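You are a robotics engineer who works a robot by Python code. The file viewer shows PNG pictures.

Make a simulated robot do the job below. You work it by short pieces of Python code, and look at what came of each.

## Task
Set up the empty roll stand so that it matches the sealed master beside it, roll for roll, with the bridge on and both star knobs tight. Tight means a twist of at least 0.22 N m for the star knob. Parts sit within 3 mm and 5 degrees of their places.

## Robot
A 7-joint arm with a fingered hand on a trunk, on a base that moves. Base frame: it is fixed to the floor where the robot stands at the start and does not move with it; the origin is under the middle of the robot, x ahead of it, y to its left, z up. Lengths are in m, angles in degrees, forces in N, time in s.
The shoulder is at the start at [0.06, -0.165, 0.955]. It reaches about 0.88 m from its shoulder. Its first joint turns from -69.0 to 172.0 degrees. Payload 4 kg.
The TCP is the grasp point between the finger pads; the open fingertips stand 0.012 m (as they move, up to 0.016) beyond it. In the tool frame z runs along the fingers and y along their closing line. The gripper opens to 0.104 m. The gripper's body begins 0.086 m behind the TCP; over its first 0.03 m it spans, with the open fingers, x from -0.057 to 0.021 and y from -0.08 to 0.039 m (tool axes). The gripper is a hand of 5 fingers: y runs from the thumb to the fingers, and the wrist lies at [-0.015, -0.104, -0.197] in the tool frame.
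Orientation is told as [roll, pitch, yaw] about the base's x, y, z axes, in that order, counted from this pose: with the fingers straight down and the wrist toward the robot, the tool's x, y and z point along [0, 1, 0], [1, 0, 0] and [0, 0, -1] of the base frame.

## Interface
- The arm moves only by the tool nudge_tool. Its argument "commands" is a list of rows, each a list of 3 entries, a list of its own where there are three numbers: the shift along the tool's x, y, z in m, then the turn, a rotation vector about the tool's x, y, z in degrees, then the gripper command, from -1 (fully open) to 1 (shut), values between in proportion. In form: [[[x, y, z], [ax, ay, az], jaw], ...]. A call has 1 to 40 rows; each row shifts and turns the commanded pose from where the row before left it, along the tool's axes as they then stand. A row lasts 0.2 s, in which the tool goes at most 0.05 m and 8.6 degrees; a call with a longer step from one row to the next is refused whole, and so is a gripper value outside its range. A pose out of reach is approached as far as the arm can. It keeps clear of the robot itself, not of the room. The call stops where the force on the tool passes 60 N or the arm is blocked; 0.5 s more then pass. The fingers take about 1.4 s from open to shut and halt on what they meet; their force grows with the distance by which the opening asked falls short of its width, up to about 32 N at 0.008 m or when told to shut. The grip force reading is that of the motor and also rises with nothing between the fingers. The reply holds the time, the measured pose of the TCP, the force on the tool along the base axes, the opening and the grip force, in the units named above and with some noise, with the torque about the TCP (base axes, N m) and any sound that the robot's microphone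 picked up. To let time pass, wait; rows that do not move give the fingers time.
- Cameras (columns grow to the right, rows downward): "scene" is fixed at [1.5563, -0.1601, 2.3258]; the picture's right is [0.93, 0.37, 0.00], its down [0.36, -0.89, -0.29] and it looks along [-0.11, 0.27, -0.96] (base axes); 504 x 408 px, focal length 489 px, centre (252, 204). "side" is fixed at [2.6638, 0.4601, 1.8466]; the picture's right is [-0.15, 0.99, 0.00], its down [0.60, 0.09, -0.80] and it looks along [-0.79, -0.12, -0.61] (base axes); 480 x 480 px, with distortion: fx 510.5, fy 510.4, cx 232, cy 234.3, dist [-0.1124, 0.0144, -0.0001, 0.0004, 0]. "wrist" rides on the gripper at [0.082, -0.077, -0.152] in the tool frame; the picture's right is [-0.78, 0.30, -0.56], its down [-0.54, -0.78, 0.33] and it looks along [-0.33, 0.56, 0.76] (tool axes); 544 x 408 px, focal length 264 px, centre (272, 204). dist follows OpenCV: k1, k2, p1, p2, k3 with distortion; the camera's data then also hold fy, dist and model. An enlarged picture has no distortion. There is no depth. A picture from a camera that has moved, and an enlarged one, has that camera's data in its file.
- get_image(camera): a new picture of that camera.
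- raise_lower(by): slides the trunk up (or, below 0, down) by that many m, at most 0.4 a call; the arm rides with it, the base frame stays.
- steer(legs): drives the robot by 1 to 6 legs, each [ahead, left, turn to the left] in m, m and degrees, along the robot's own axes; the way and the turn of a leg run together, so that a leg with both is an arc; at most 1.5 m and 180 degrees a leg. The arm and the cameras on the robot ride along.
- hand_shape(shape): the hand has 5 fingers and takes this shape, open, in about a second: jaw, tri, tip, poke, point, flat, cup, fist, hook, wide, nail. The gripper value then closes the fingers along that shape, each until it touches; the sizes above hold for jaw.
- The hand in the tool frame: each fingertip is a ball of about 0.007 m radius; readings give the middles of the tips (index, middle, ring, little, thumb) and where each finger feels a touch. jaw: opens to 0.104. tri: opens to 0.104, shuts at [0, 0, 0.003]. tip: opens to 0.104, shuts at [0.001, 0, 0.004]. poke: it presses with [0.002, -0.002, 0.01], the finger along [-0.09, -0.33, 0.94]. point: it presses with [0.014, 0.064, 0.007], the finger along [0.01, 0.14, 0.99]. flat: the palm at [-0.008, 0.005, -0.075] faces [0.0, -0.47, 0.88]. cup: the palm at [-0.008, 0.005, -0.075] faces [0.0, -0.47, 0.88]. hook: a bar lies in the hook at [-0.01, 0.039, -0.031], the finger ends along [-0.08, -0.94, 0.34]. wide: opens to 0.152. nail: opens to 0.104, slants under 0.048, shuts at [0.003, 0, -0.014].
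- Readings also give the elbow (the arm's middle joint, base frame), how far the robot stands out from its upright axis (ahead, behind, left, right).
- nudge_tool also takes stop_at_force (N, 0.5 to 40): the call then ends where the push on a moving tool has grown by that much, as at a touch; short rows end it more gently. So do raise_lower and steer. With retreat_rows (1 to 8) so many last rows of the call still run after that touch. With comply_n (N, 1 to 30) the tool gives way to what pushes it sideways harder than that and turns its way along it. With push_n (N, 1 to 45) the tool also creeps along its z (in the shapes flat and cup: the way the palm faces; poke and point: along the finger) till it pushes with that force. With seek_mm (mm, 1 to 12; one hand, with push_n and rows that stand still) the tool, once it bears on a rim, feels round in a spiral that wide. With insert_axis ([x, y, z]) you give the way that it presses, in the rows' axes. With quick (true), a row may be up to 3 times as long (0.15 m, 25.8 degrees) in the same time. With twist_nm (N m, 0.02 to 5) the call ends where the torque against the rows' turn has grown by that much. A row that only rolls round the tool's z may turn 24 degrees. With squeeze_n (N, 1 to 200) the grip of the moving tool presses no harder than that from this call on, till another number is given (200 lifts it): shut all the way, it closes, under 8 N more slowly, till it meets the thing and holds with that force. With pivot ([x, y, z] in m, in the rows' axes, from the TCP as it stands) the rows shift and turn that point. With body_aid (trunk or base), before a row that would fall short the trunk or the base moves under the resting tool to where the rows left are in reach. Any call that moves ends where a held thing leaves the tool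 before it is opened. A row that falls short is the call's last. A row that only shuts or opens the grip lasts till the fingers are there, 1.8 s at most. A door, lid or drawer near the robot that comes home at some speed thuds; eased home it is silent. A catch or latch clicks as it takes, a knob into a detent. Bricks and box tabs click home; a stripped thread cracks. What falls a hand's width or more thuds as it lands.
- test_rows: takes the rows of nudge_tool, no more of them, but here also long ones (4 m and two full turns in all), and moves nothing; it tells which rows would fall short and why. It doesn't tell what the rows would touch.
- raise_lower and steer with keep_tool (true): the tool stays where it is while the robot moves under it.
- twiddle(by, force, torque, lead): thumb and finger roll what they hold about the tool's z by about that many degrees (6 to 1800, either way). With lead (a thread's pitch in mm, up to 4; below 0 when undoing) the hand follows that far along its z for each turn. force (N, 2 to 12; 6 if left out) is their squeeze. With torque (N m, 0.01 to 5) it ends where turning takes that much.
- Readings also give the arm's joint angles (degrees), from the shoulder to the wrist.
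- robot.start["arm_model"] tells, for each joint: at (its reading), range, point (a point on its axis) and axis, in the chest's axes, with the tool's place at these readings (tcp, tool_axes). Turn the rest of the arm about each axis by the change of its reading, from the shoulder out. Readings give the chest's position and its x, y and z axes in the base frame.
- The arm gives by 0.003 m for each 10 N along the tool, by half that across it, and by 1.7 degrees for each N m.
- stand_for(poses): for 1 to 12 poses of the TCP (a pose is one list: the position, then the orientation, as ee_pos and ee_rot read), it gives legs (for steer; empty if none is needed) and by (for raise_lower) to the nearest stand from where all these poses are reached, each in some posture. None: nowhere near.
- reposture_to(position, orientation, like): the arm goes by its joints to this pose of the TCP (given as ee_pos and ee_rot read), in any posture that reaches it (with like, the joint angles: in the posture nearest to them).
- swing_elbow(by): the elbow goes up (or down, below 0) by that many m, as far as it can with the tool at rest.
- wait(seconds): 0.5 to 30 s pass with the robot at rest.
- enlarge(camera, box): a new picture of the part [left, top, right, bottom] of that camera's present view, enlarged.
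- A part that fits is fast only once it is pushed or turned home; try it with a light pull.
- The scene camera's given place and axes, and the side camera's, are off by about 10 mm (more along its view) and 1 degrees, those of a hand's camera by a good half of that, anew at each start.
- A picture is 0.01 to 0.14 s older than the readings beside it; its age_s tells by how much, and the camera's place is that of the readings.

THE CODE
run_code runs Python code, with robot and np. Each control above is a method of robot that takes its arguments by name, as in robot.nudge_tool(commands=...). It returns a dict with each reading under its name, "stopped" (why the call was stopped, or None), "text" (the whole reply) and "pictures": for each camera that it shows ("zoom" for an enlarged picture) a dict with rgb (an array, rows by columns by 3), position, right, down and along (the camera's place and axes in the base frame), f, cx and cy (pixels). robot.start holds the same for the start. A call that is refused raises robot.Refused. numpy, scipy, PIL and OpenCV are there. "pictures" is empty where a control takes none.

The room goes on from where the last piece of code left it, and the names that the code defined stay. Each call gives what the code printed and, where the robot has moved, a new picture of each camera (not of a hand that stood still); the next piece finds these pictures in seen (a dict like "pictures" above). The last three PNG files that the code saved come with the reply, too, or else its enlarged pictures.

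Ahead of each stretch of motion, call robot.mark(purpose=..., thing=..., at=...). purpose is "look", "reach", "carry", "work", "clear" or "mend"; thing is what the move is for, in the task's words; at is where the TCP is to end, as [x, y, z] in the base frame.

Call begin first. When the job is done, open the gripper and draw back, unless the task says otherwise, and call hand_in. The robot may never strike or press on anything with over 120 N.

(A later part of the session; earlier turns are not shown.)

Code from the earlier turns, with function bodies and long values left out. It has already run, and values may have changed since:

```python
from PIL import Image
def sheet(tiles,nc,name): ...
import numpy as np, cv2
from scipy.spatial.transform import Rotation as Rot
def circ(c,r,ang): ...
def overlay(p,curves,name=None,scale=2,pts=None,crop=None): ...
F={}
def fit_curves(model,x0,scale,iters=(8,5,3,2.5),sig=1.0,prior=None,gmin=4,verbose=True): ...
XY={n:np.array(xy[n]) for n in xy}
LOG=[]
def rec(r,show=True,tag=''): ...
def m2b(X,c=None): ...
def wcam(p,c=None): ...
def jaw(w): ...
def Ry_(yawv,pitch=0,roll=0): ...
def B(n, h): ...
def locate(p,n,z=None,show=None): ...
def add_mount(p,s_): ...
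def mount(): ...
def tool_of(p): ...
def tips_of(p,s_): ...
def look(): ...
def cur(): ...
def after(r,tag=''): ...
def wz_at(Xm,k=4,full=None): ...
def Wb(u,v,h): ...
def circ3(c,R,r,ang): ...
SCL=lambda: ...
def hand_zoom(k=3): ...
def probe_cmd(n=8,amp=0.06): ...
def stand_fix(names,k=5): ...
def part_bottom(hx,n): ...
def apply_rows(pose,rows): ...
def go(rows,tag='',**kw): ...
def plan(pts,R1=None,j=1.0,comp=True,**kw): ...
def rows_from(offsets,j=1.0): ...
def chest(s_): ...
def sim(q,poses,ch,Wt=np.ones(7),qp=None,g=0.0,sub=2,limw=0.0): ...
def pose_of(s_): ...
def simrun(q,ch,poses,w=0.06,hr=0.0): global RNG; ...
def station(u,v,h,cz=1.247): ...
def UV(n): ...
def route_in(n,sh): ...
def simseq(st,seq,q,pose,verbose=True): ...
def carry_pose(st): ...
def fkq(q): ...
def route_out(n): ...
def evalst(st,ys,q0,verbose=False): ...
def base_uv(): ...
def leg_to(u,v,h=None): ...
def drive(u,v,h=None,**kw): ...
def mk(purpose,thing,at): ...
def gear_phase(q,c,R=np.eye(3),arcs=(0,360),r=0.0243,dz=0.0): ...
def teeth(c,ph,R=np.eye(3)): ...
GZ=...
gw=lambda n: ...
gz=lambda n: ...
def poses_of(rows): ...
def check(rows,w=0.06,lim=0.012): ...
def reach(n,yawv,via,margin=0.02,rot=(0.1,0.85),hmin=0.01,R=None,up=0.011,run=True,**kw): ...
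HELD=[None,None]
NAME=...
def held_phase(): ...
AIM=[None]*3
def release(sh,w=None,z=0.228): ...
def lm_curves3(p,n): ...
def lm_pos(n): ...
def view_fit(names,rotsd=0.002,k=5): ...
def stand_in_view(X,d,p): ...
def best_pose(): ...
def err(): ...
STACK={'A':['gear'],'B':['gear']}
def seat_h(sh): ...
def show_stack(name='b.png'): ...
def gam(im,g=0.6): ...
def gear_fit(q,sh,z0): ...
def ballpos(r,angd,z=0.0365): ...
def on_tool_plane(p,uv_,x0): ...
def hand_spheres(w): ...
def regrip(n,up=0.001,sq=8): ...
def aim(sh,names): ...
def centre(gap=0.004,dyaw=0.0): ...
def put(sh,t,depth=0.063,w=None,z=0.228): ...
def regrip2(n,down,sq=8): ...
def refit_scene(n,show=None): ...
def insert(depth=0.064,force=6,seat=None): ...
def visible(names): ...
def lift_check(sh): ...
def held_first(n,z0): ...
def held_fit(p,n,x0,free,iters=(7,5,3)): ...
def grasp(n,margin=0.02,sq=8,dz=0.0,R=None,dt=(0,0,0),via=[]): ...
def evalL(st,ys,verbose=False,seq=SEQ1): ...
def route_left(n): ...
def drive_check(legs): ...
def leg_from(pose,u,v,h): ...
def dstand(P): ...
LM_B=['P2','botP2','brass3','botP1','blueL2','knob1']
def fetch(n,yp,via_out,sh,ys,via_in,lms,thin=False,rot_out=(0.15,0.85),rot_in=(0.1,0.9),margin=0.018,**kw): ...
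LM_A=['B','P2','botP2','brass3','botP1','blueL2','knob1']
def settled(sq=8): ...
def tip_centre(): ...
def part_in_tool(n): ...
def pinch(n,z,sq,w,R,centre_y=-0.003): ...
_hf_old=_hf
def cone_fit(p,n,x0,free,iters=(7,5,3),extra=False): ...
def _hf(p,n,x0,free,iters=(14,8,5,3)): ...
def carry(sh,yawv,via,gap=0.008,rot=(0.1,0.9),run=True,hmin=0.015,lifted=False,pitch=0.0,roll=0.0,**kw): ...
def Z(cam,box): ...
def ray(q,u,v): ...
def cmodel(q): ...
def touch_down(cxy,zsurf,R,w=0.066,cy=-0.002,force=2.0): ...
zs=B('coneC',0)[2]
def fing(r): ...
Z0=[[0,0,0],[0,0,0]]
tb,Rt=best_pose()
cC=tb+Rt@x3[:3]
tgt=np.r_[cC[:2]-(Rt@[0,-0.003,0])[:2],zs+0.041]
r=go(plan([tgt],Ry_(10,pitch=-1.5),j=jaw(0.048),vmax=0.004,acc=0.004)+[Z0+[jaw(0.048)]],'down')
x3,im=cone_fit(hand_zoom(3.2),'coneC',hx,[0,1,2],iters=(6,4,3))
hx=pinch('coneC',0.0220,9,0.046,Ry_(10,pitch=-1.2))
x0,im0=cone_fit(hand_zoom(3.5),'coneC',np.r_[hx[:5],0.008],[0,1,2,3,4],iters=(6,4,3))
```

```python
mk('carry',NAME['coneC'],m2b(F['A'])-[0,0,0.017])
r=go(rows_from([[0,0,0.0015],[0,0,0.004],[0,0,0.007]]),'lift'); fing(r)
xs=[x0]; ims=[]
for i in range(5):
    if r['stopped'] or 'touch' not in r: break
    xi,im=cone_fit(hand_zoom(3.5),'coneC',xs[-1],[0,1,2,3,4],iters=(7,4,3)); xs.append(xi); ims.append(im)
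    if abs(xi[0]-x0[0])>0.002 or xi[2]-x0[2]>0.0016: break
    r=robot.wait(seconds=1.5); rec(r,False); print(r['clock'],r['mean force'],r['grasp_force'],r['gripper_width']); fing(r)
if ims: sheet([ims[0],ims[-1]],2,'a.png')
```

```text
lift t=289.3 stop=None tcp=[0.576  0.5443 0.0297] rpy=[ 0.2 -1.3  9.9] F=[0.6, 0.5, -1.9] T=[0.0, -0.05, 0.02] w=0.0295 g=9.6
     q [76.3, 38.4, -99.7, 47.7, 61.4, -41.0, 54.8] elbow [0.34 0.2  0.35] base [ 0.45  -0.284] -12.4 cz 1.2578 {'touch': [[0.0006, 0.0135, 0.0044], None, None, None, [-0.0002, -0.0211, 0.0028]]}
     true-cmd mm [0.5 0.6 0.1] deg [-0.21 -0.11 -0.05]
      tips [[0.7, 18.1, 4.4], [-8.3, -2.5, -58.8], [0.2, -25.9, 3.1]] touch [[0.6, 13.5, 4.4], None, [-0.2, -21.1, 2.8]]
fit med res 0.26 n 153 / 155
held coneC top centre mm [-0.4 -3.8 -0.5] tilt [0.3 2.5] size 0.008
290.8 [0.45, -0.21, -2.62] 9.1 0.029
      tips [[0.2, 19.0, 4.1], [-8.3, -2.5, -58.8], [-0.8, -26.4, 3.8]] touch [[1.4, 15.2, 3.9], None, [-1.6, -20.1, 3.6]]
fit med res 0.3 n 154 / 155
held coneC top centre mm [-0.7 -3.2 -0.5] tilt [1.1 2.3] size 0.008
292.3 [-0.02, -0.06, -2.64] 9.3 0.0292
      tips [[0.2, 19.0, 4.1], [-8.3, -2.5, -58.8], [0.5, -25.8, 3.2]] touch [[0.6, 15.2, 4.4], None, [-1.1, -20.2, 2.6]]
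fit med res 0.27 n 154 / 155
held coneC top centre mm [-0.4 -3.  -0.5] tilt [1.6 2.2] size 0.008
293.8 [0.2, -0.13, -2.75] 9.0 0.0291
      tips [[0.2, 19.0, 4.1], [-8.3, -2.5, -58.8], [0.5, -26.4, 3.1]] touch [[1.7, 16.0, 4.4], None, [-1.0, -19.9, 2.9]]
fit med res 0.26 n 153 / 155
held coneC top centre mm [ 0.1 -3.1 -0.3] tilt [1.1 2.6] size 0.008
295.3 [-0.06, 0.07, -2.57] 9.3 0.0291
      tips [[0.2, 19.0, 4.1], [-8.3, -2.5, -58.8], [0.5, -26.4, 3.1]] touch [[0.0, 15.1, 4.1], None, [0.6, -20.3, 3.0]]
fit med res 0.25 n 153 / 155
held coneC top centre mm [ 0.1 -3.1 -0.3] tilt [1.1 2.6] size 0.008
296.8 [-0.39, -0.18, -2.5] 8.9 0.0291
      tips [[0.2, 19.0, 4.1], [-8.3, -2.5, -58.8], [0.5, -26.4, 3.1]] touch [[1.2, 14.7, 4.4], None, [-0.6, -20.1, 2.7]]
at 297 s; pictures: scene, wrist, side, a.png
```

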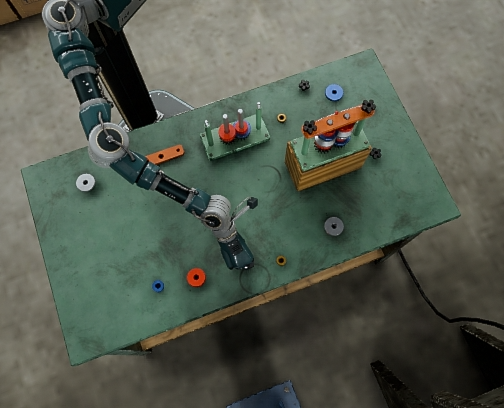

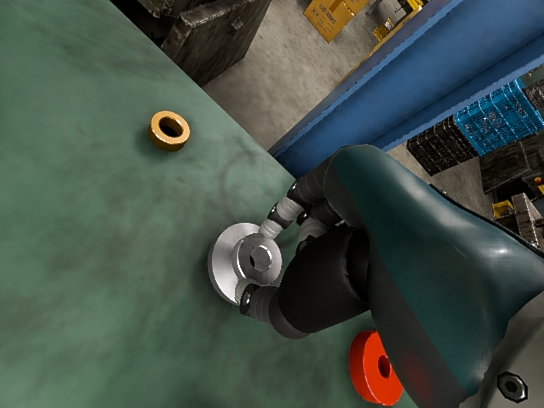

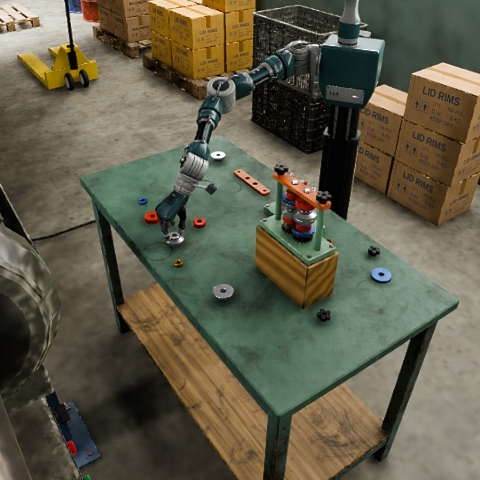

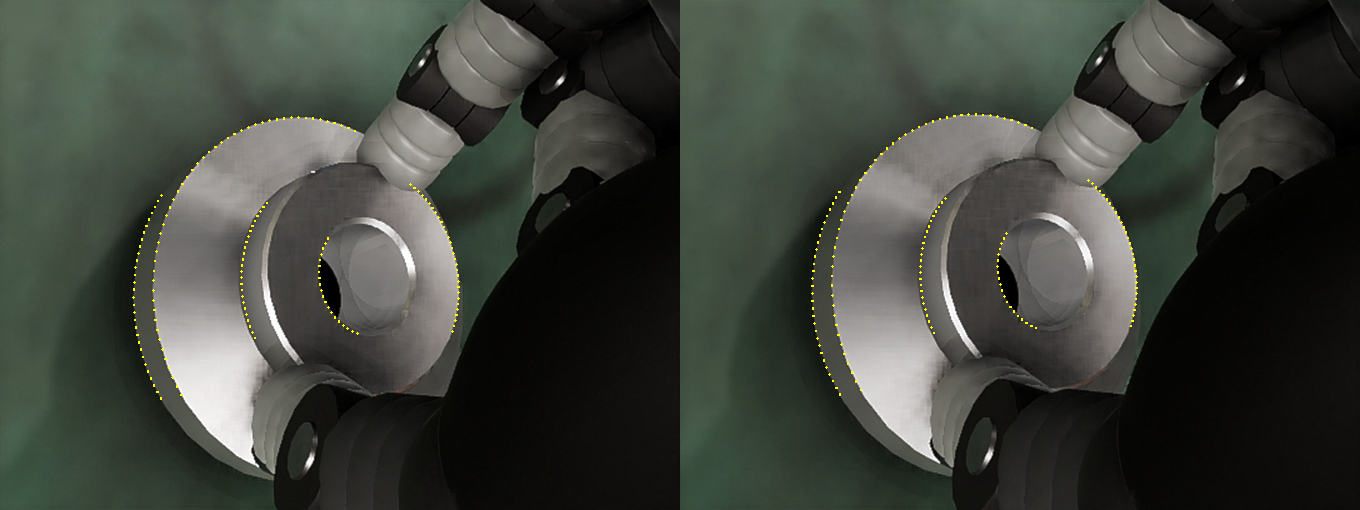

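```python
HELD[:]=['coneC',xs[-1]]
rows=plan([Wb(0.59,0.50,0.05),Wb(0.635,0.33,0.055)],Ry_(22,pitch=-1.2),comp=False,vmax=0.022,acc=0.005,rad=0.06,wmax=3)
ok,res=check(rows,0.036)
if ok and res['handS']>0.02:
    r=go(rows,'carry'); fing(r)
    xi,im=cone_fit(hand_zoom(3.5),'coneC',xs[-1],[0,1,2,3,4],iters=(8,5,3)); xs.append(xi); im.save('a.png')
```

```text
sim [  79.   50. -103.  100.   38.  -60.   84.] [0.28 0.2  0.36] {'armM': 0.209, 'armS': 0.067, 'handM': 0.128, 'handS': 0.056, 'err': 0.0, 'tab': 0.187, 'dq': 5.821}
15 rows: every row is in reach
carry t=300.3 stop=None tcp=[0.6355 0.3296 0.0535] rpy=[ 0.1 -1.3 22.1] F=[0.1, -0.2, -2.9] T=[-0.01, -0.02, 0.04] w=0.0288 g=9.1
     q [79.0, 50.4, -101.5, 100.8, 38.3, -61.3, 83.1] elbow [0.27 0.2  0.36] base [ 0.45  -0.284] -12.4 cz 1.2524 {'touch': [[-0.0001, 0.0152, 0.0045], None, None, None, [-0.001, -0.0197, 0.003]]}
     true-cmd mm [-0.2  0.6 -1.4] deg [ 0.06 -0.15  0.09]
      tips [[0.2, 20.2, 3.9], [-8.3, -2.5, -58.8], [-1.6, -24.6, 3.8]] touch [[-0.1, 15.2, 4.5], None, [-1.0, -19.7, 3.0]]
fit med res 0.21 n 153 / 155
held coneC top centre mm [-0.8 -2.5 -0.1] tilt [1.9 1.9] size 0.008
at 300 s; pictures: scene, wrist, side, a.png
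```

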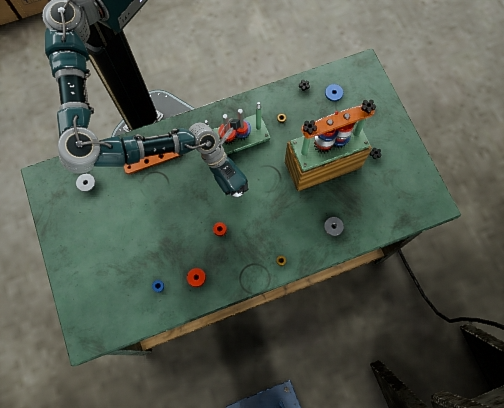

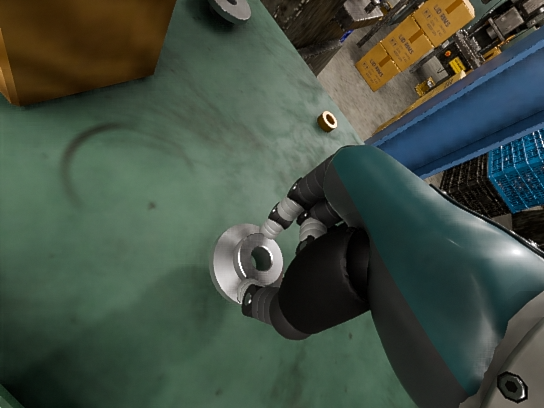

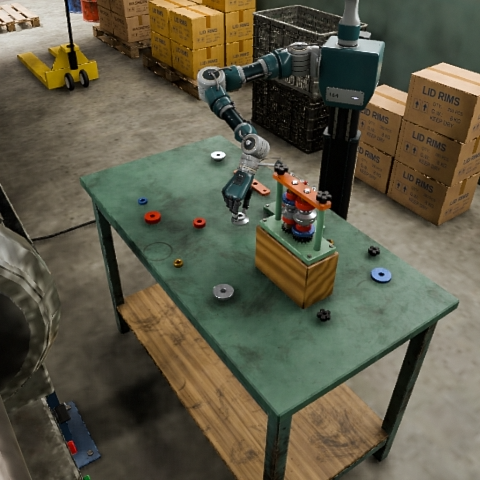

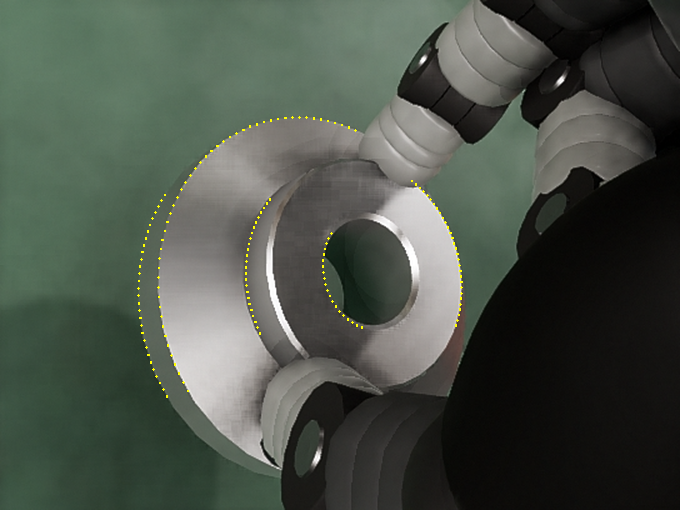

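```python
HELD[1]=xs[-1]
def aim(sh,names):
    n,hx=HELD; pz=hand_zoom(4 if gw(n)<0.045 else 3.2)
    hx2,im1=held_fit(pz,n,hx,[0,1,2,3,4] if n in('coneB','coneC') else [0,1,3,4,5]); names=visible(names); print(names); d,p,ims=view_fit(names); shaft=stand_in_view(F[sh],d,p)
    pb,Rp=part_bottom(hx2,n); dd=shaft-pb; print('shaft top - part bottom mm',(dd*1000).round(1),'axis tilt deg',np.degrees(Rp[:2,2]).round(1))
    aa=np.linspace(0,6.28,50); im3=overlay(wcam(pz),[circ(shaft,0.0058,aa),circ(pb,0.008,aa)],scale=1.25)
    AIM[:]=[dd,shaft,hx2]; Sx=Image.new('RGB',(1360,510+226)); Sx.paste(im1,(0,0)); Sx.paste(im3,(680,0))
    for i,im in enumerate(ims[:6]): Sx.paste(im.resize((226,226)),(226*i,510))
    Sx.save('a.png'); return dd
r=carry('A',35,[Wb(0.64,0.29,0.225)],lifted=True,pitch=-1.5,vmax=0.022,acc=0.005,gap=0.008,wmax=3)
if r: fing(r); aim('A',LM_A)
```

```text
sim [ 94.  46. -96. 130.  51. -84.  88.] [0.3  0.21 0.42] {'armM': 0.21, 'armS': 0.07, 'handM': 0.138, 'handS': 0.028, 'err': 0.0, 'tab': 0.217, 'dq': 2.693}
18 rows: every row is in reach
carry t=304.4 stop=None tcp=[0.6705 0.1489 0.2008] rpy=[-0.1 -1.4 35.1] F=[-0.3, 0.1, -3.3] T=[0.02, -0.01, -0.02] w=0.0278 g=8.9
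     q [94.4, 45.7, -94.9, 130.5, 52.6, -84.4, 88.0] elbow [0.31 0.2  0.42] base [ 0.45  -0.284] -12.4 cz 1.2454 {'touch': [[0.0015, 0.0149, 0.0038], None, None, None, [-0.0013, -0.0199, 0.0035]]}
     true-cmd mm [-1.9  1.2 -1.2] deg [-0.1   0.14  0.07]
      tips [[-0.5, 18.8, 4.1], [-8.3, -2.5, -58.8], [-0.2, -24.8, 3.6]] touch [[1.5, 14.9, 3.8], None, [-1.3, -19.9, 3.5]]
fit med res 0.22 n 154 / 155
held coneC top centre mm [-0.5 -2.7  0.6] tilt [2.2 2.8] size 0.008
['B', 'P2', 'botP2', 'brass3', 'botP1']
fit med res 0.48 n 254 / 304
3dof [ 0.7 -1.4 -0.3] 6dof [ 0.6 -1.1 -0.2] [-0.14  0.01  0.11]
shaft top - part bottom mm [ 1.3 -1.1 -6.3] axis tilt deg [-0.2  2.8]
at 304 s; pictures: scene, wrist, side, a.png
```

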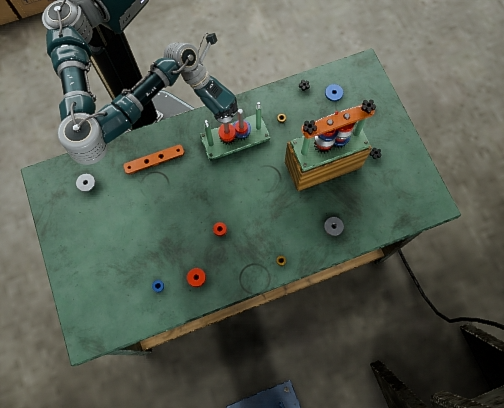

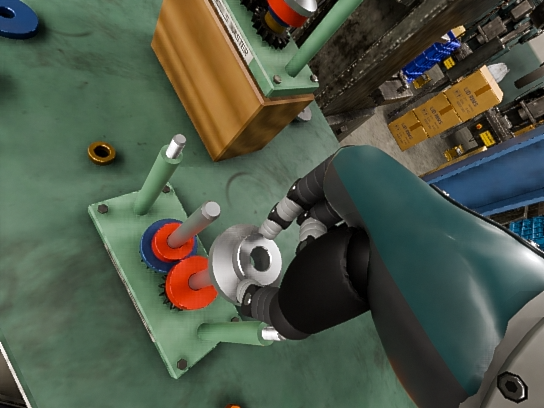

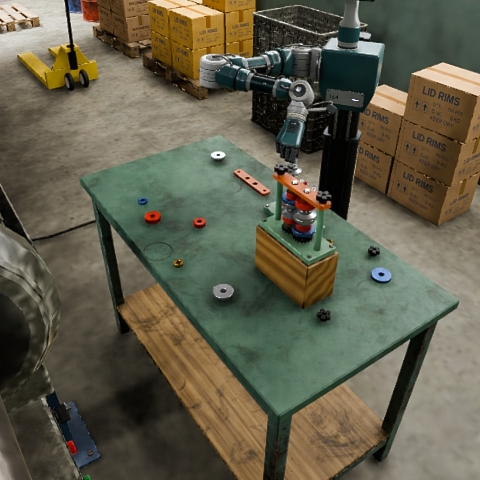

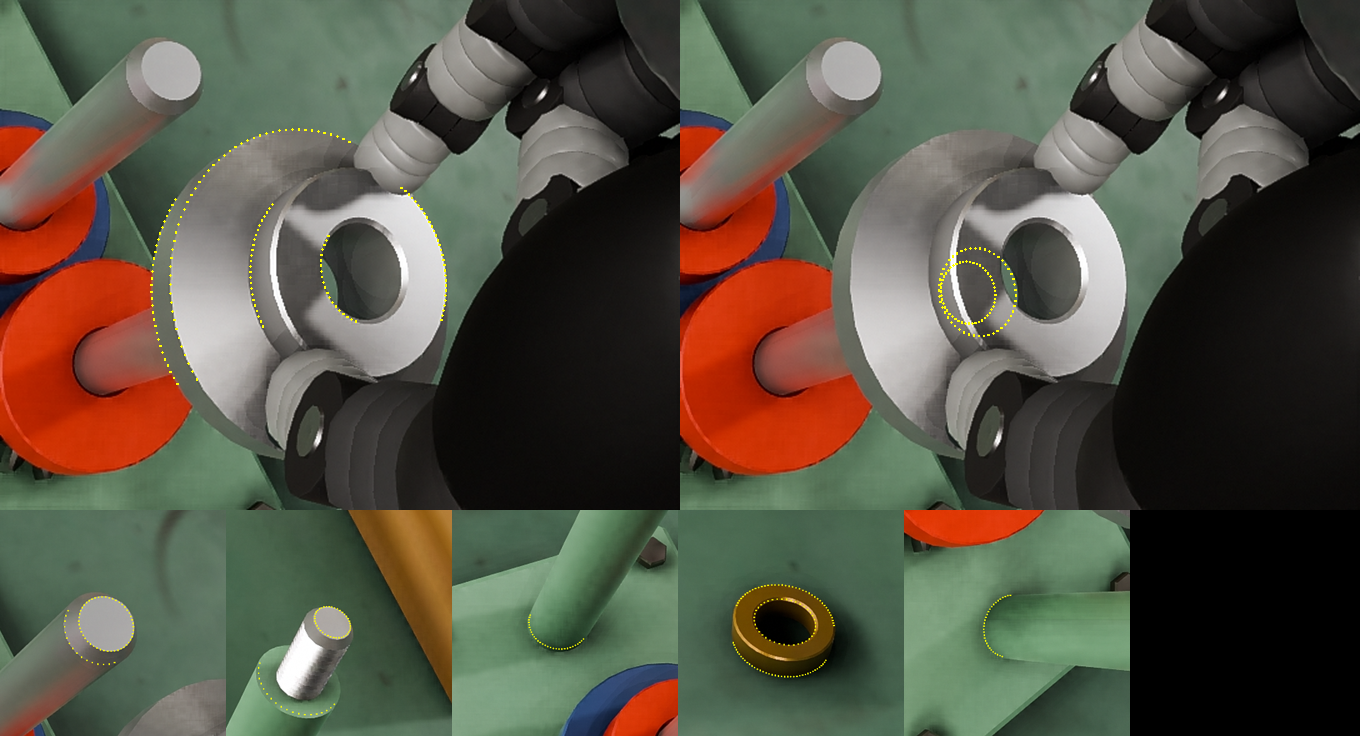

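```python
r=insert(0.016,force=4); fing(r)
Image.fromarray(hand_zoom(2.5)['rgb']).resize((816,612)).save('c.png')
if not r['stopped']:
    release('A',0.05); STACK['A'].append('coneUp'); show_stack()
```

```text
insert t=307.0 stop=None tcp=[0.6703 0.1525 0.1564] rpy=[-0.1 -1.4 35.2] F=[1.0, 1.1, -2.0] T=[0.04, 0.02, -0.03] w=0.0279 g=8.6
     q [88.8, 45.8, -97.9, 129.7, 45.0, -82.0, 89.5] elbow [0.3  0.21 0.39] base [ 0.45  -0.284] -12.4 cz 1.2454 {'touch': [[0.0001, 0.0157, 0.0044], None, None, None, [0.0006, -0.0203, 0.0034]]}
     true-cmd mm [-0.8  0.3 -0.1] deg [-0.13  0.12  0.13]
      tips [[2.2, 19.3, 4.4], [-8.3, -2.5, -58.8], [-0.2, -24.8, 3.6]] touch [[0.1, 15.7, 4.4], None, [0.6, -20.3, 3.4]]
release t=310.0 stop=None tcp=[0.6691 0.1519 0.2305] rpy=[-0.  -1.4 35.1] F=[-0.1, -0.5, -0.5] T=[-0.02, 0.01, 0.0] w=0.0513 g=0.0
     q [97.6, 46.0, -92.6, 130.1, 57.4, -85.7, 86.1] elbow [0.3  0.21 0.43] base [ 0.45  -0.284] -12.4 cz 1.2454 
     true-cmd mm [-1.9  0.9 -1. ] deg [-0.1   0.12  0.12]
at 310 s; pictures: scene, wrist, side, c.png, b.png
```

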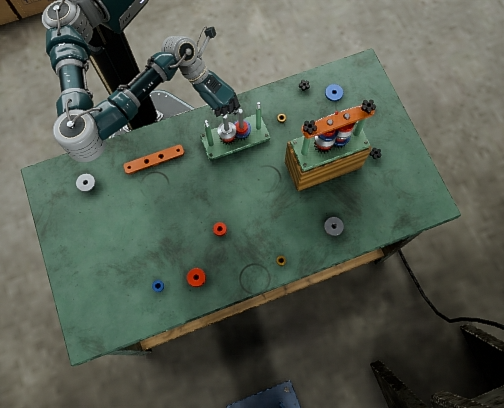

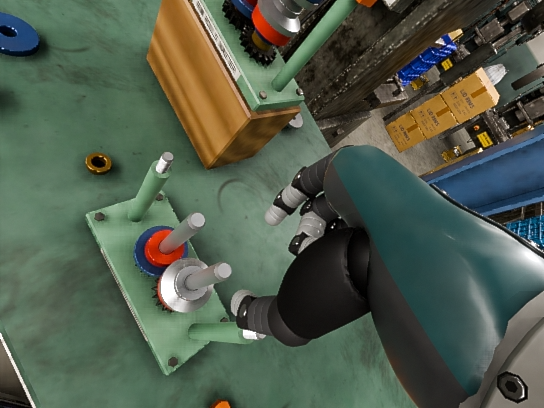

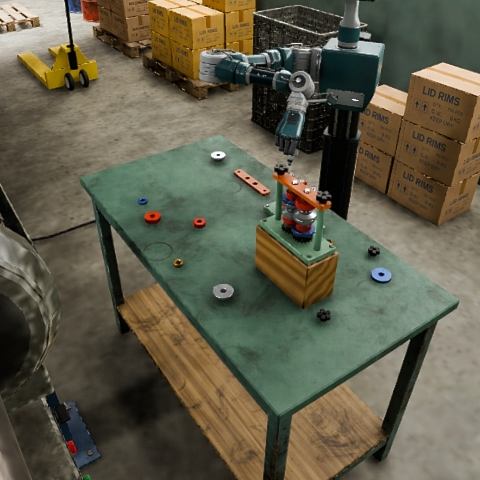

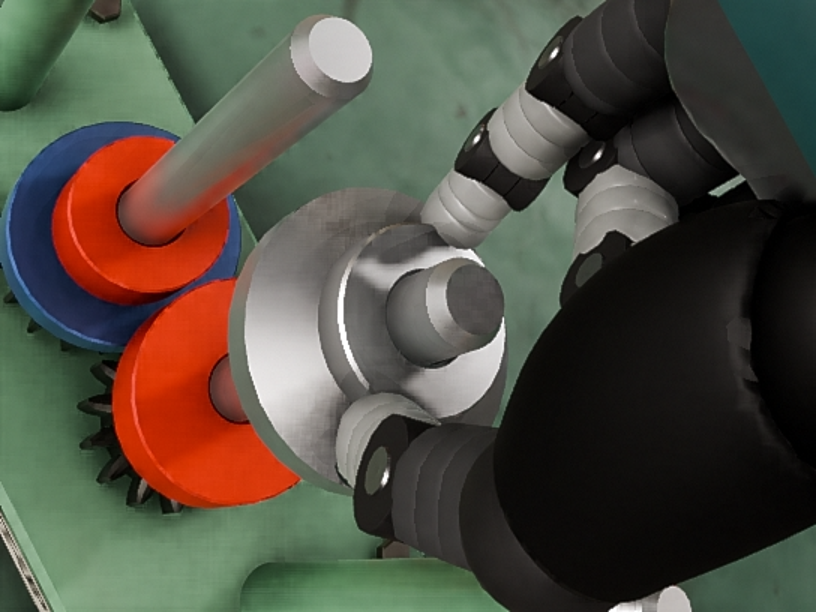

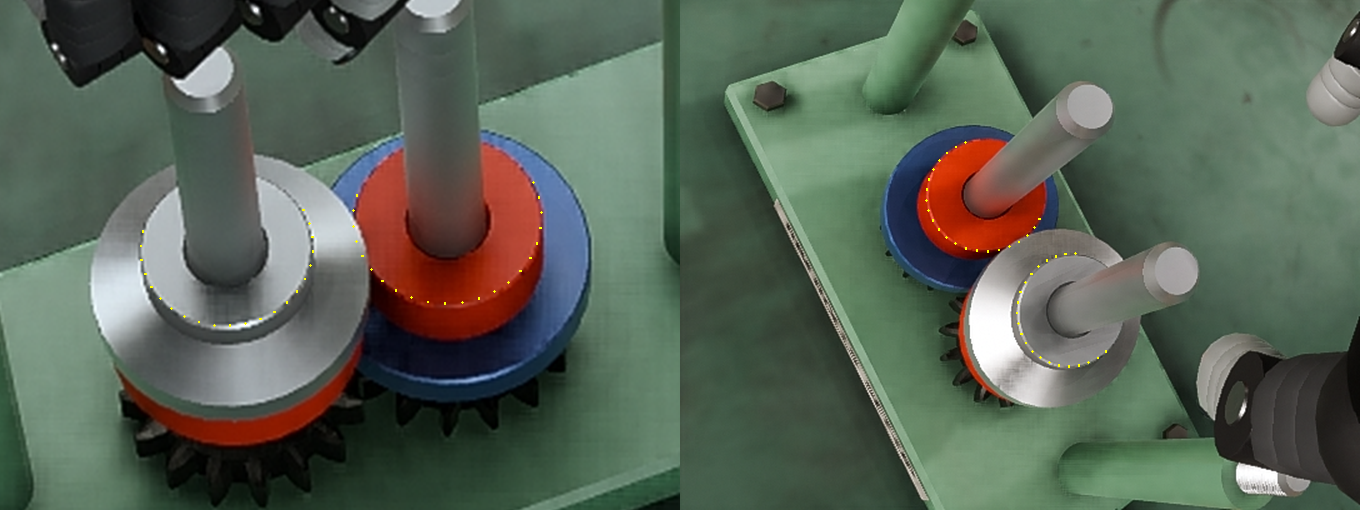

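```python
GZ['coneA']=GZ['coneD']=0.0203
xC=refit_scene('coneA'); XY['coneA']=0.5*(XY['coneA']+xC)
mk('reach',NAME['coneA'],B('coneA',GZ['coneA']))
r=robot.hand_shape(shape='tri'); after(r,'shape')
r=reach('coneA',-35,route_left('coneA'),margin=0.018,rot=(0.15,0.85),up=0.016)
```

```text
fit med res 0.41 n 160 / 160
moved mm [-0.6579  0.0829]
shape t=310.9 stop=None tcp=[0.6692 0.1518 0.2304] rpy=[-0.  -1.4 35.2] F=[1.4, -0.6, -0.2] T=[-0.04, 0.0, 0.02] w=0.1026 g=0.1
     q [97.6, 46.0, -92.6, 130.1, 57.4, -85.6, 86.1] elbow [0.3  0.21 0.43] base [ 0.45  -0.284] -12.4 cz 1.2454 
sim [ 102.  134. -137.  138.   16.  -73.   97.] [ 0.01 -0.16  0.34] {'armM': 0.3, 'armS': 0.213, 'handM': 0.152, 'handS': 0.038, 'err': 0.025, 'tab': 0.185, 'dq': 8.139}
18 rows: every row is in reach
reach t=315.7 stop=None tcp=[0.1904 0.133  0.0359] rpy=[  0.1  -0.1 -34.7] F=[-0.6, -0.2, 1.2] T=[-0.02, -0.02, 0.01] w=0.0757 g=0.0
     q [79.1, 121.9, -126.6, 142.4, 14.5, -70.9, 116.4] elbow [ 0.   -0.1   0.41] base [ 0.45  -0.284] -12.4 cz 1.239 
     true-cmd mm [ 0.6 -2.  -0. ] deg [-0.09 -0.11  0.24]
at 316 s; pictures: scene, wrist, side, 699_zoom.png, 700_zoom.png
```

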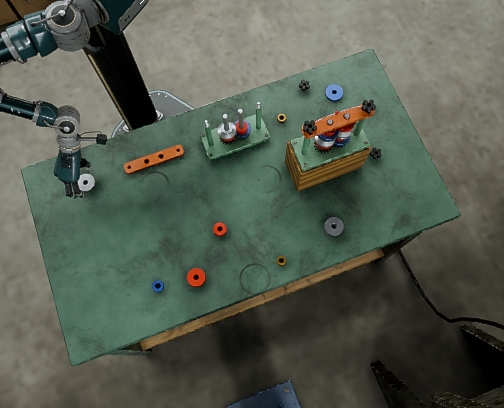

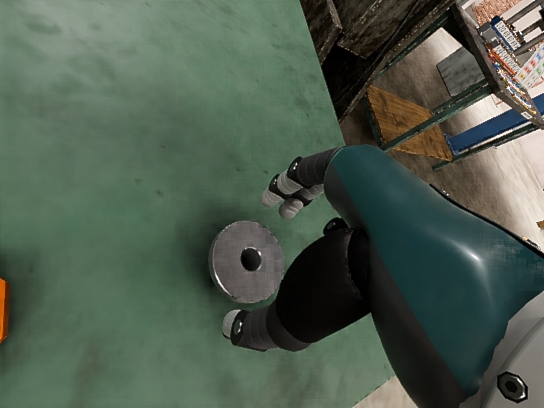

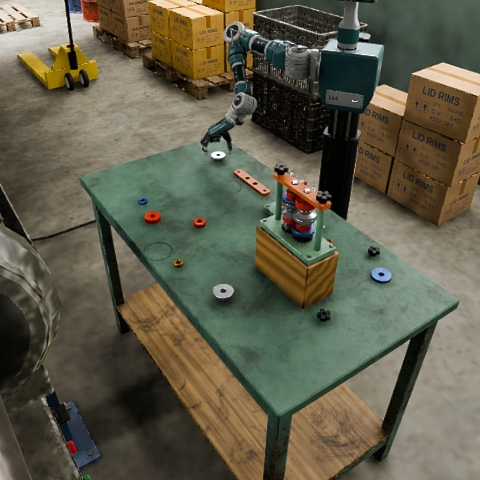

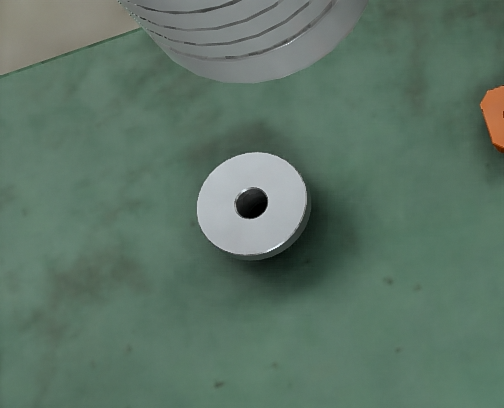

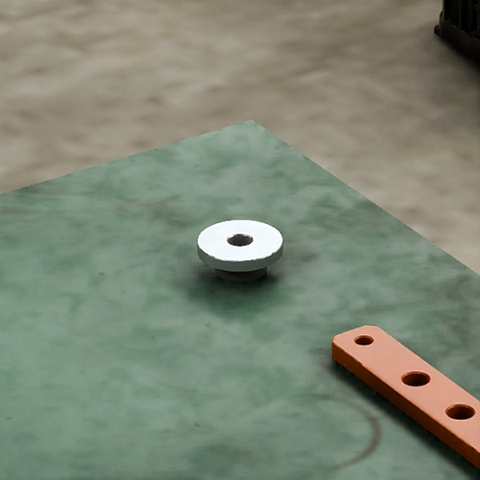

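```python
r=grasp('coneA',margin=0.016,sq=10,R=Ry_(-35,pitch=-0.5)); fing(r)
if settled(10): print(lift_check('B')); fing(LOG[-1])
```

```text
locate coneA diff mm [ 1.  -0.6]
grasp t=318.7 stop=None tcp=[0.1933 0.13   0.0196] rpy=[  0.   -0.5 -35.1] F=[0.0, 0.8, 0.2] T=[0.0, -0.04, -0.01] w=0.0498 g=9.8
     q [76.5, 117.4, -129.3, 140.9, 10.7, -71.1, 123.2] elbow [ 0.01 -0.07  0.41] base [ 0.45  -0.284] -12.4 cz 1.239 {'mean force': [0.08, -0.18, -0.28], 'touch': [[0.0077, 0.028, 0.0046], [-0.0076, 0.028, 0.0047], None, None, [0.0004, -0.0275, 0.0022]]}
     true-cmd mm [ 1.   1.  -1.1] deg [-0.08 -0.17  0.19]
     tips [[0.0092, 0.0326, 0.0035], [-0.0093, 0.0327, 0.0035], [-0.0247, -0.0073, -0.0631], [-0.0361, -0.0076, -0.0675], [-0.0003, -0.0325, 0.002]]
     tcp over table 0.0186 settled True
held coneA top centre mm [ 0.3  1.9 -3.1] tilt [0. 0.] size 0.0
held coneA top centre mm [-0.3  1.4 -3.1] tilt [0. 0.] size 0.024
     tip centre [-0.2  1.2]
      tips [[9.2, 32.6, 3.5], [-9.3, 32.7, 3.5], [-0.3, -32.5, 2.0]] touch [[7.7, 28.0, 4.6], [-7.6, 28.0, 4.7], [0.4, -27.5, 2.2]]
lift t=319.9 stop=None tcp=[0.1937 0.1311 0.0343] rpy=[  0.1  -0.4 -35.1] F=[0.9, 0.0, -2.2] T=[-0.01, -0.03, 0.01] w=0.0497 g=10.1
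     q [75.5, 119.7, -125.5, 142.7, 13.3, -71.3, 120.4] elbow [ 0.01 -0.08  0.42] base [ 0.45  -0.284] -12.4 cz 1.239 {'touch': [[0.0076, 0.0279, 0.0045], [-0.0085, 0.0275, 0.0049], None, None, [-0.0019, -0.0273, 0.0027]]}
     true-cmd mm [ 1.3  0.3 -1.1] deg [-0.05 -0.13  0.16]
held coneA top centre mm [-0.9  1.3 -3.1] tilt [2.3 0.2] size 0.043
[[0.0092, 0.0326, 0.0035], [-0.0093, 0.0327, 0.0035], [-0.0248, -0.005, -0.0651], [-0.037, -0.0053, -0.07], [-0.0003, -0.0325, 0.002]]
True
      tips [[9.2, 32.6, 3.5], [-9.3, 32.7, 3.5], [-0.3, -32.5, 2.0]] touch [[7.6, 27.9, 4.5], [-8.5, 27.5, 4.9], [-1.9, -27.3, 2.7]]
at 320 s; pictures: scene, wrist, side, a.png, b.png
```

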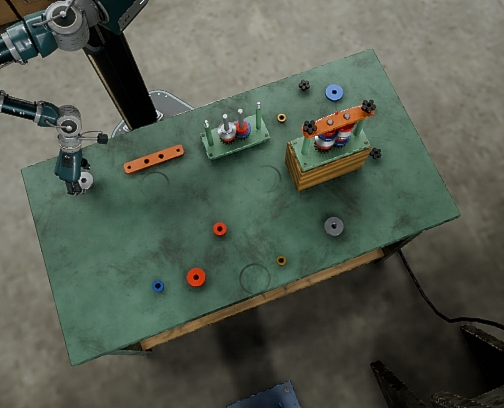

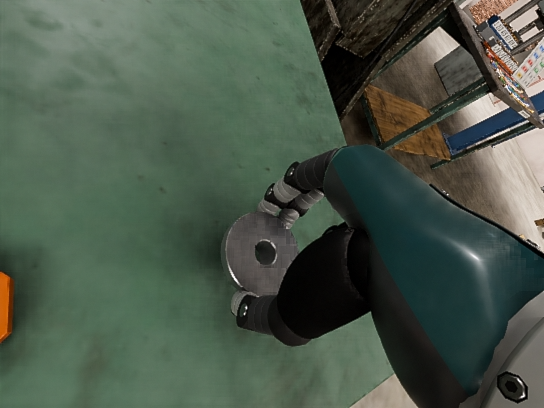

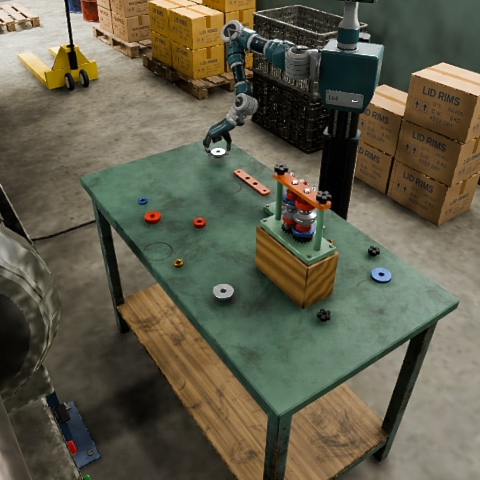

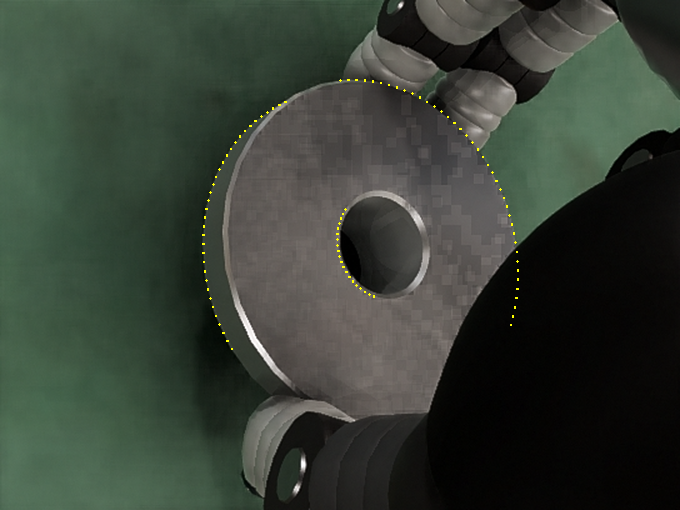

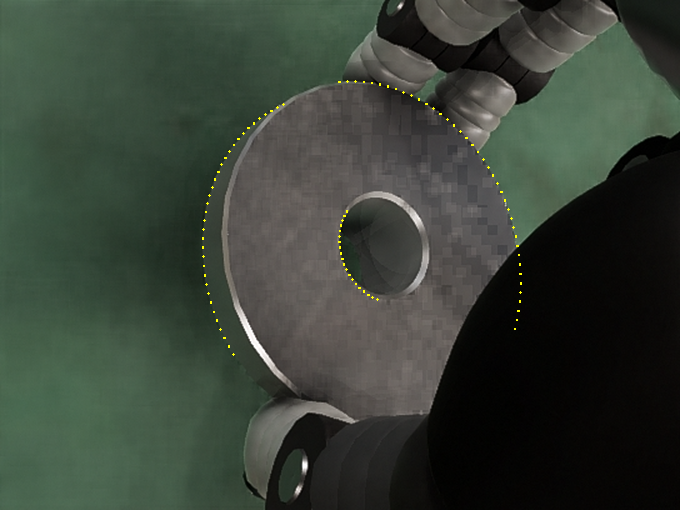

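```python
def dcone_fit(p,n,x0,free,iters=(7,5,3)):
    q=wcam(p); t,R=tool_of(p); camT=R.T@(q['position']-t); a0=np.arctan2(camT[1],camT[0]); x0=np.array(x0,float)
    def fullx(y): x=x0.copy(); x[free]=y; return x
    def model(y):
        x=fullx(y); k=SCL()*(1+x[5]); Rp=R@Rot.from_rotvec([x[3],x[4],0]).as_matrix(); c=t+R@x[:3]; A=lambda a,b,m:a0+np.radians(np.linspace(a,b,m))
        o=[circ3(c+Rp@[0,0,0.0004],Rp,0.0086*k,A(-55,55,20)),circ3(c+Rp@[0,0,0.0008],Rp,0.029*k,A(85,185,45)),circ3(c+Rp@[0,0,0.0075*k],Rp,0.029*k,A(-25,60,40))]
        return [(q,C) for C in o]
    y=fit_curves(model,x0[free],0.001,iters=iters,gmin=2,verbose=True); x=fullx(y)
    im=overlay(q,[C for _,C in model(y)],scale=1.25)
    print('held',n,'top centre mm',(x[:3]*1000).round(1),'tilt',np.degrees(x[3:5]).round(1),'size',round(x[5],4)); return x,im
def _hf(p,n,x0,free,iters=(14,8,5,3)):
    if n in('coneB','coneC'): return cone_fit(p,n,x0,free,iters)
    if n in('coneA','coneD'): return dcone_fit(p,n,x0,free,iters)
    return _hf_old(p,n,x0,free,iters)
pz=hand_zoom(3.2); xa,im=dcone_fit(pz,'coneA',np.r_[HELD[1][:3],0.009,0,0.02],[0,1,5]); xb,im2=dcone_fit(pz,'coneA',xa,[0,1,3,4,5]); sheet([im,im2],2,'c.png')
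HELD[1]=xa
r=carry('B',35,[B('coneA',0.06),Wb(0.24,0.29,0.13),Wb(0.55,0.29,0.235)],lifted=True,pitch=-0.5,vmax=0.04,acc=0.012)
if r: fing(r); aim('B',LM_B)
```

```text
fit med res 0.32 n 105 / 105
held coneA top centre mm [-0.6  1.2 -3.1] tilt [0.5 0. ] size 0.0292
fit med res 0.25 n 105 / 105
held coneA top centre mm [-0.7  1.3 -3.1] tilt [ 1.6 -0.4] size 0.0355
sim [ 105.   36. -106.  122.   58.  -77.   93.] [0.35 0.2  0.46] {'armM': 0.264, 'armS': 0.189, 'handM': 0.12, 'handS': 0.027, 'err': 0.029, 'tab': 0.189, 'dq': 8.603}
22 rows: every row is in reach
carry t=325.3 stop=None tcp=[0.7157 0.1472 0.1979] rpy=[-0.2 -0.7 35. ] F=[-0.4, 0.1, -2.2] T=[-0.02, 0.02, 0.0] w=0.0491 g=9.5
     q [84.7, 37.6, -87.6, 123.0, 48.3, -88.8, 85.4] elbow [0.35 0.21 0.39] base [ 0.45  -0.284] -12.4 cz 1.261 {'touch': [[0.0064, 0.0282, 0.0036], [-0.0082, 0.0284, 0.0043], None, None, [-0.0001, -0.0279, 0.003]]}
     true-cmd mm [-2.2  0.3 -1. ] deg [-0.18 -0.19  0.07]
      tips [[9.0, 32.1, 4.3], [-9.7, 31.8, 3.5], [0.9, -32.9, 2.9]] touch [[6.4, 28.2, 3.6], [-8.2, 28.4, 4.3], [-0.1, -27.9, 3.0]]
fit med res 0.23 n 105 / 105
held coneA top centre mm [-0.1  1.1 -3.1] tilt [ 0.4 -1.6] size 0.0206
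['P2', 'botP2', 'brass3', 'botP1', 'blueL2']
fit med res 0.58 n 296 / 360
3dof [0.1 0.2 0.2] 6dof [ 1.  -0.1  0.6] [ 0.08  0.17 -0.04]
shaft top - part bottom mm [ 1.2  0.7 -7.3] axis tilt deg [-0.  -1.8]
at 325 s; pictures: scene, wrist, side, c.png, a.png
```

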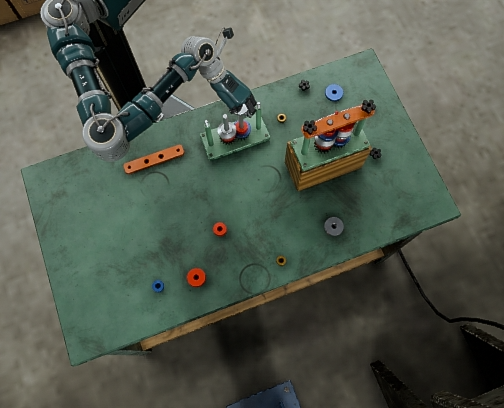

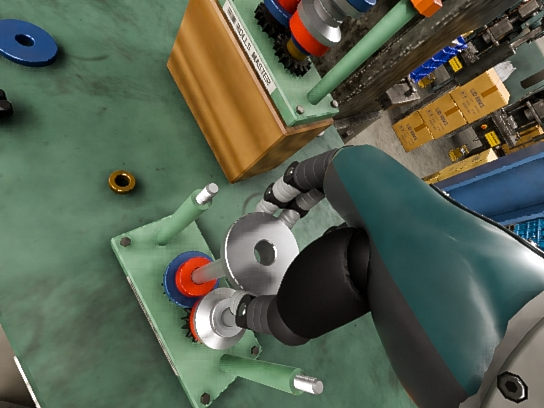

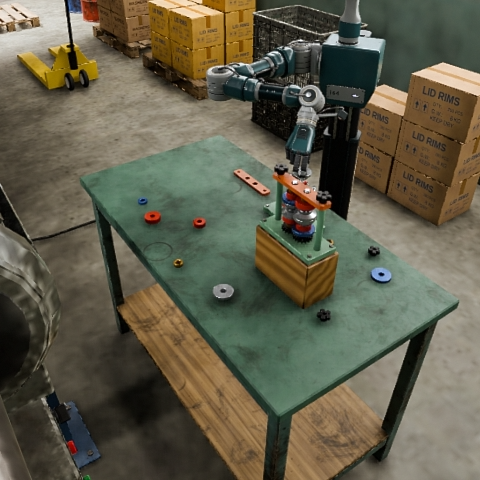

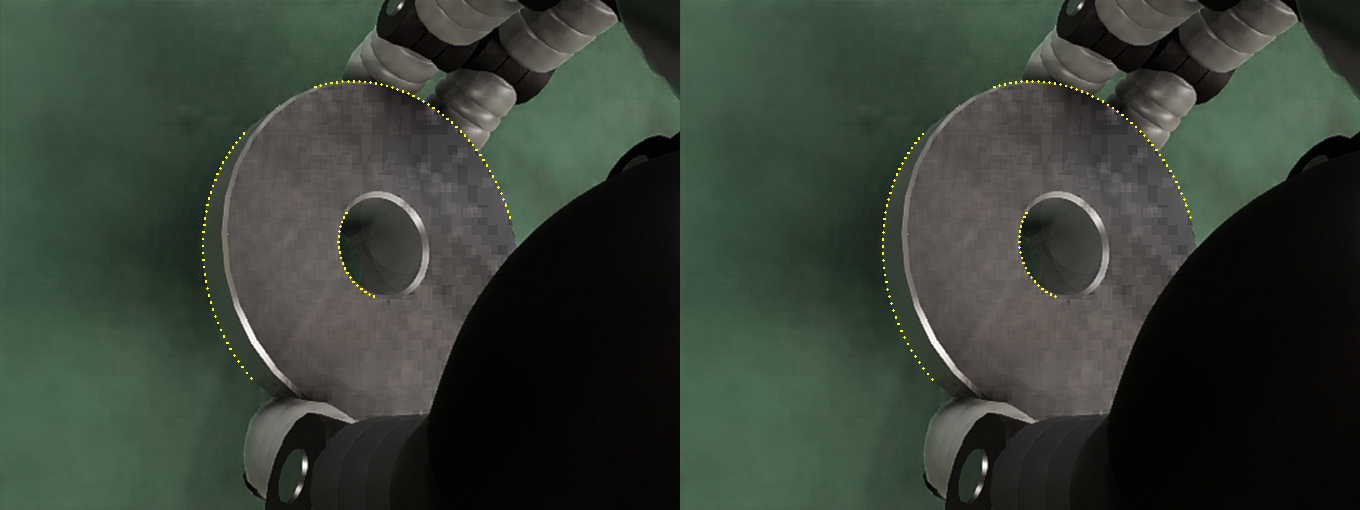

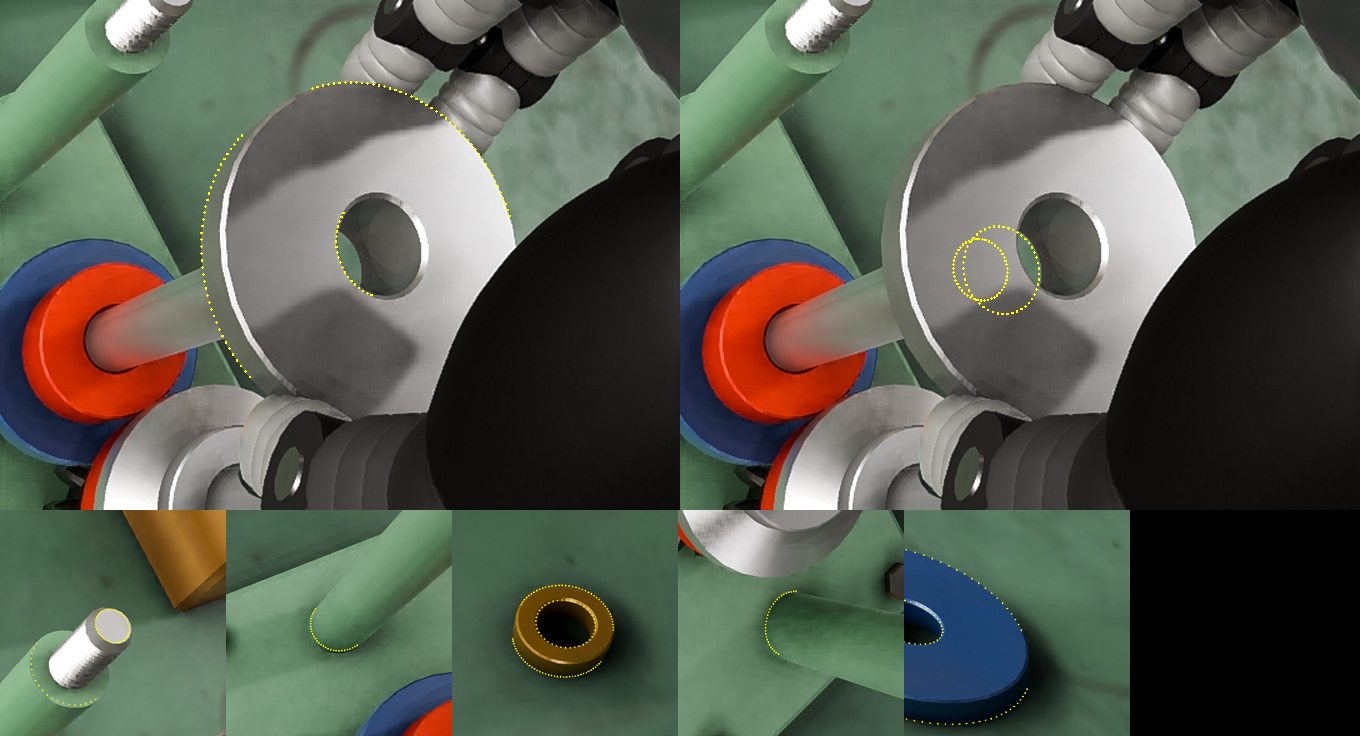

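```python
print(put('B','coneDn',depth=0.058))
```

```text
insert t=329.5 stop=None tcp=[0.7175 0.1489 0.1146] rpy=[-0.1 -0.7 34.9] F=[1.6, -1.5, -2.3] T=[-0.05, 0.02, -0.02] w=0.0497 g=9.9
     q [76.1, 36.9, -93.6, 119.8, 36.3, -82.9, 88.3] elbow [0.35 0.2  0.35] base [ 0.45  -0.284] -12.4 cz 1.2612 {'touch': [[0.0071, 0.028, 0.0041], [-0.0078, 0.028, 0.0045], None, None, [-0.001, -0.0271, 0.0027]]}
     true-cmd mm [ 0.  -0.6  0.5] deg [-0.15 -0.19 -0.09]
release t=332.2 stop=None tcp=[0.7184 0.1476 0.2299] rpy=[-0.1 -0.7 35. ] F=[0.2, -0.3, -0.4] T=[0.0, 0.01, -0.02] w=0.0687 g=0.1
     q [86.9, 37.2, -84.2, 122.6, 52.3, -91.2, 83.6] elbow [0.36 0.21 0.4 ] base [ 0.45  -0.284] -12.4 cz 1.2621 
     true-cmd mm [-0.4  0.9 -0.7] deg [-0.15 -0.1   0.09]
True
at 332 s; pictures: scene, wrist, side, c.png, b.png
```

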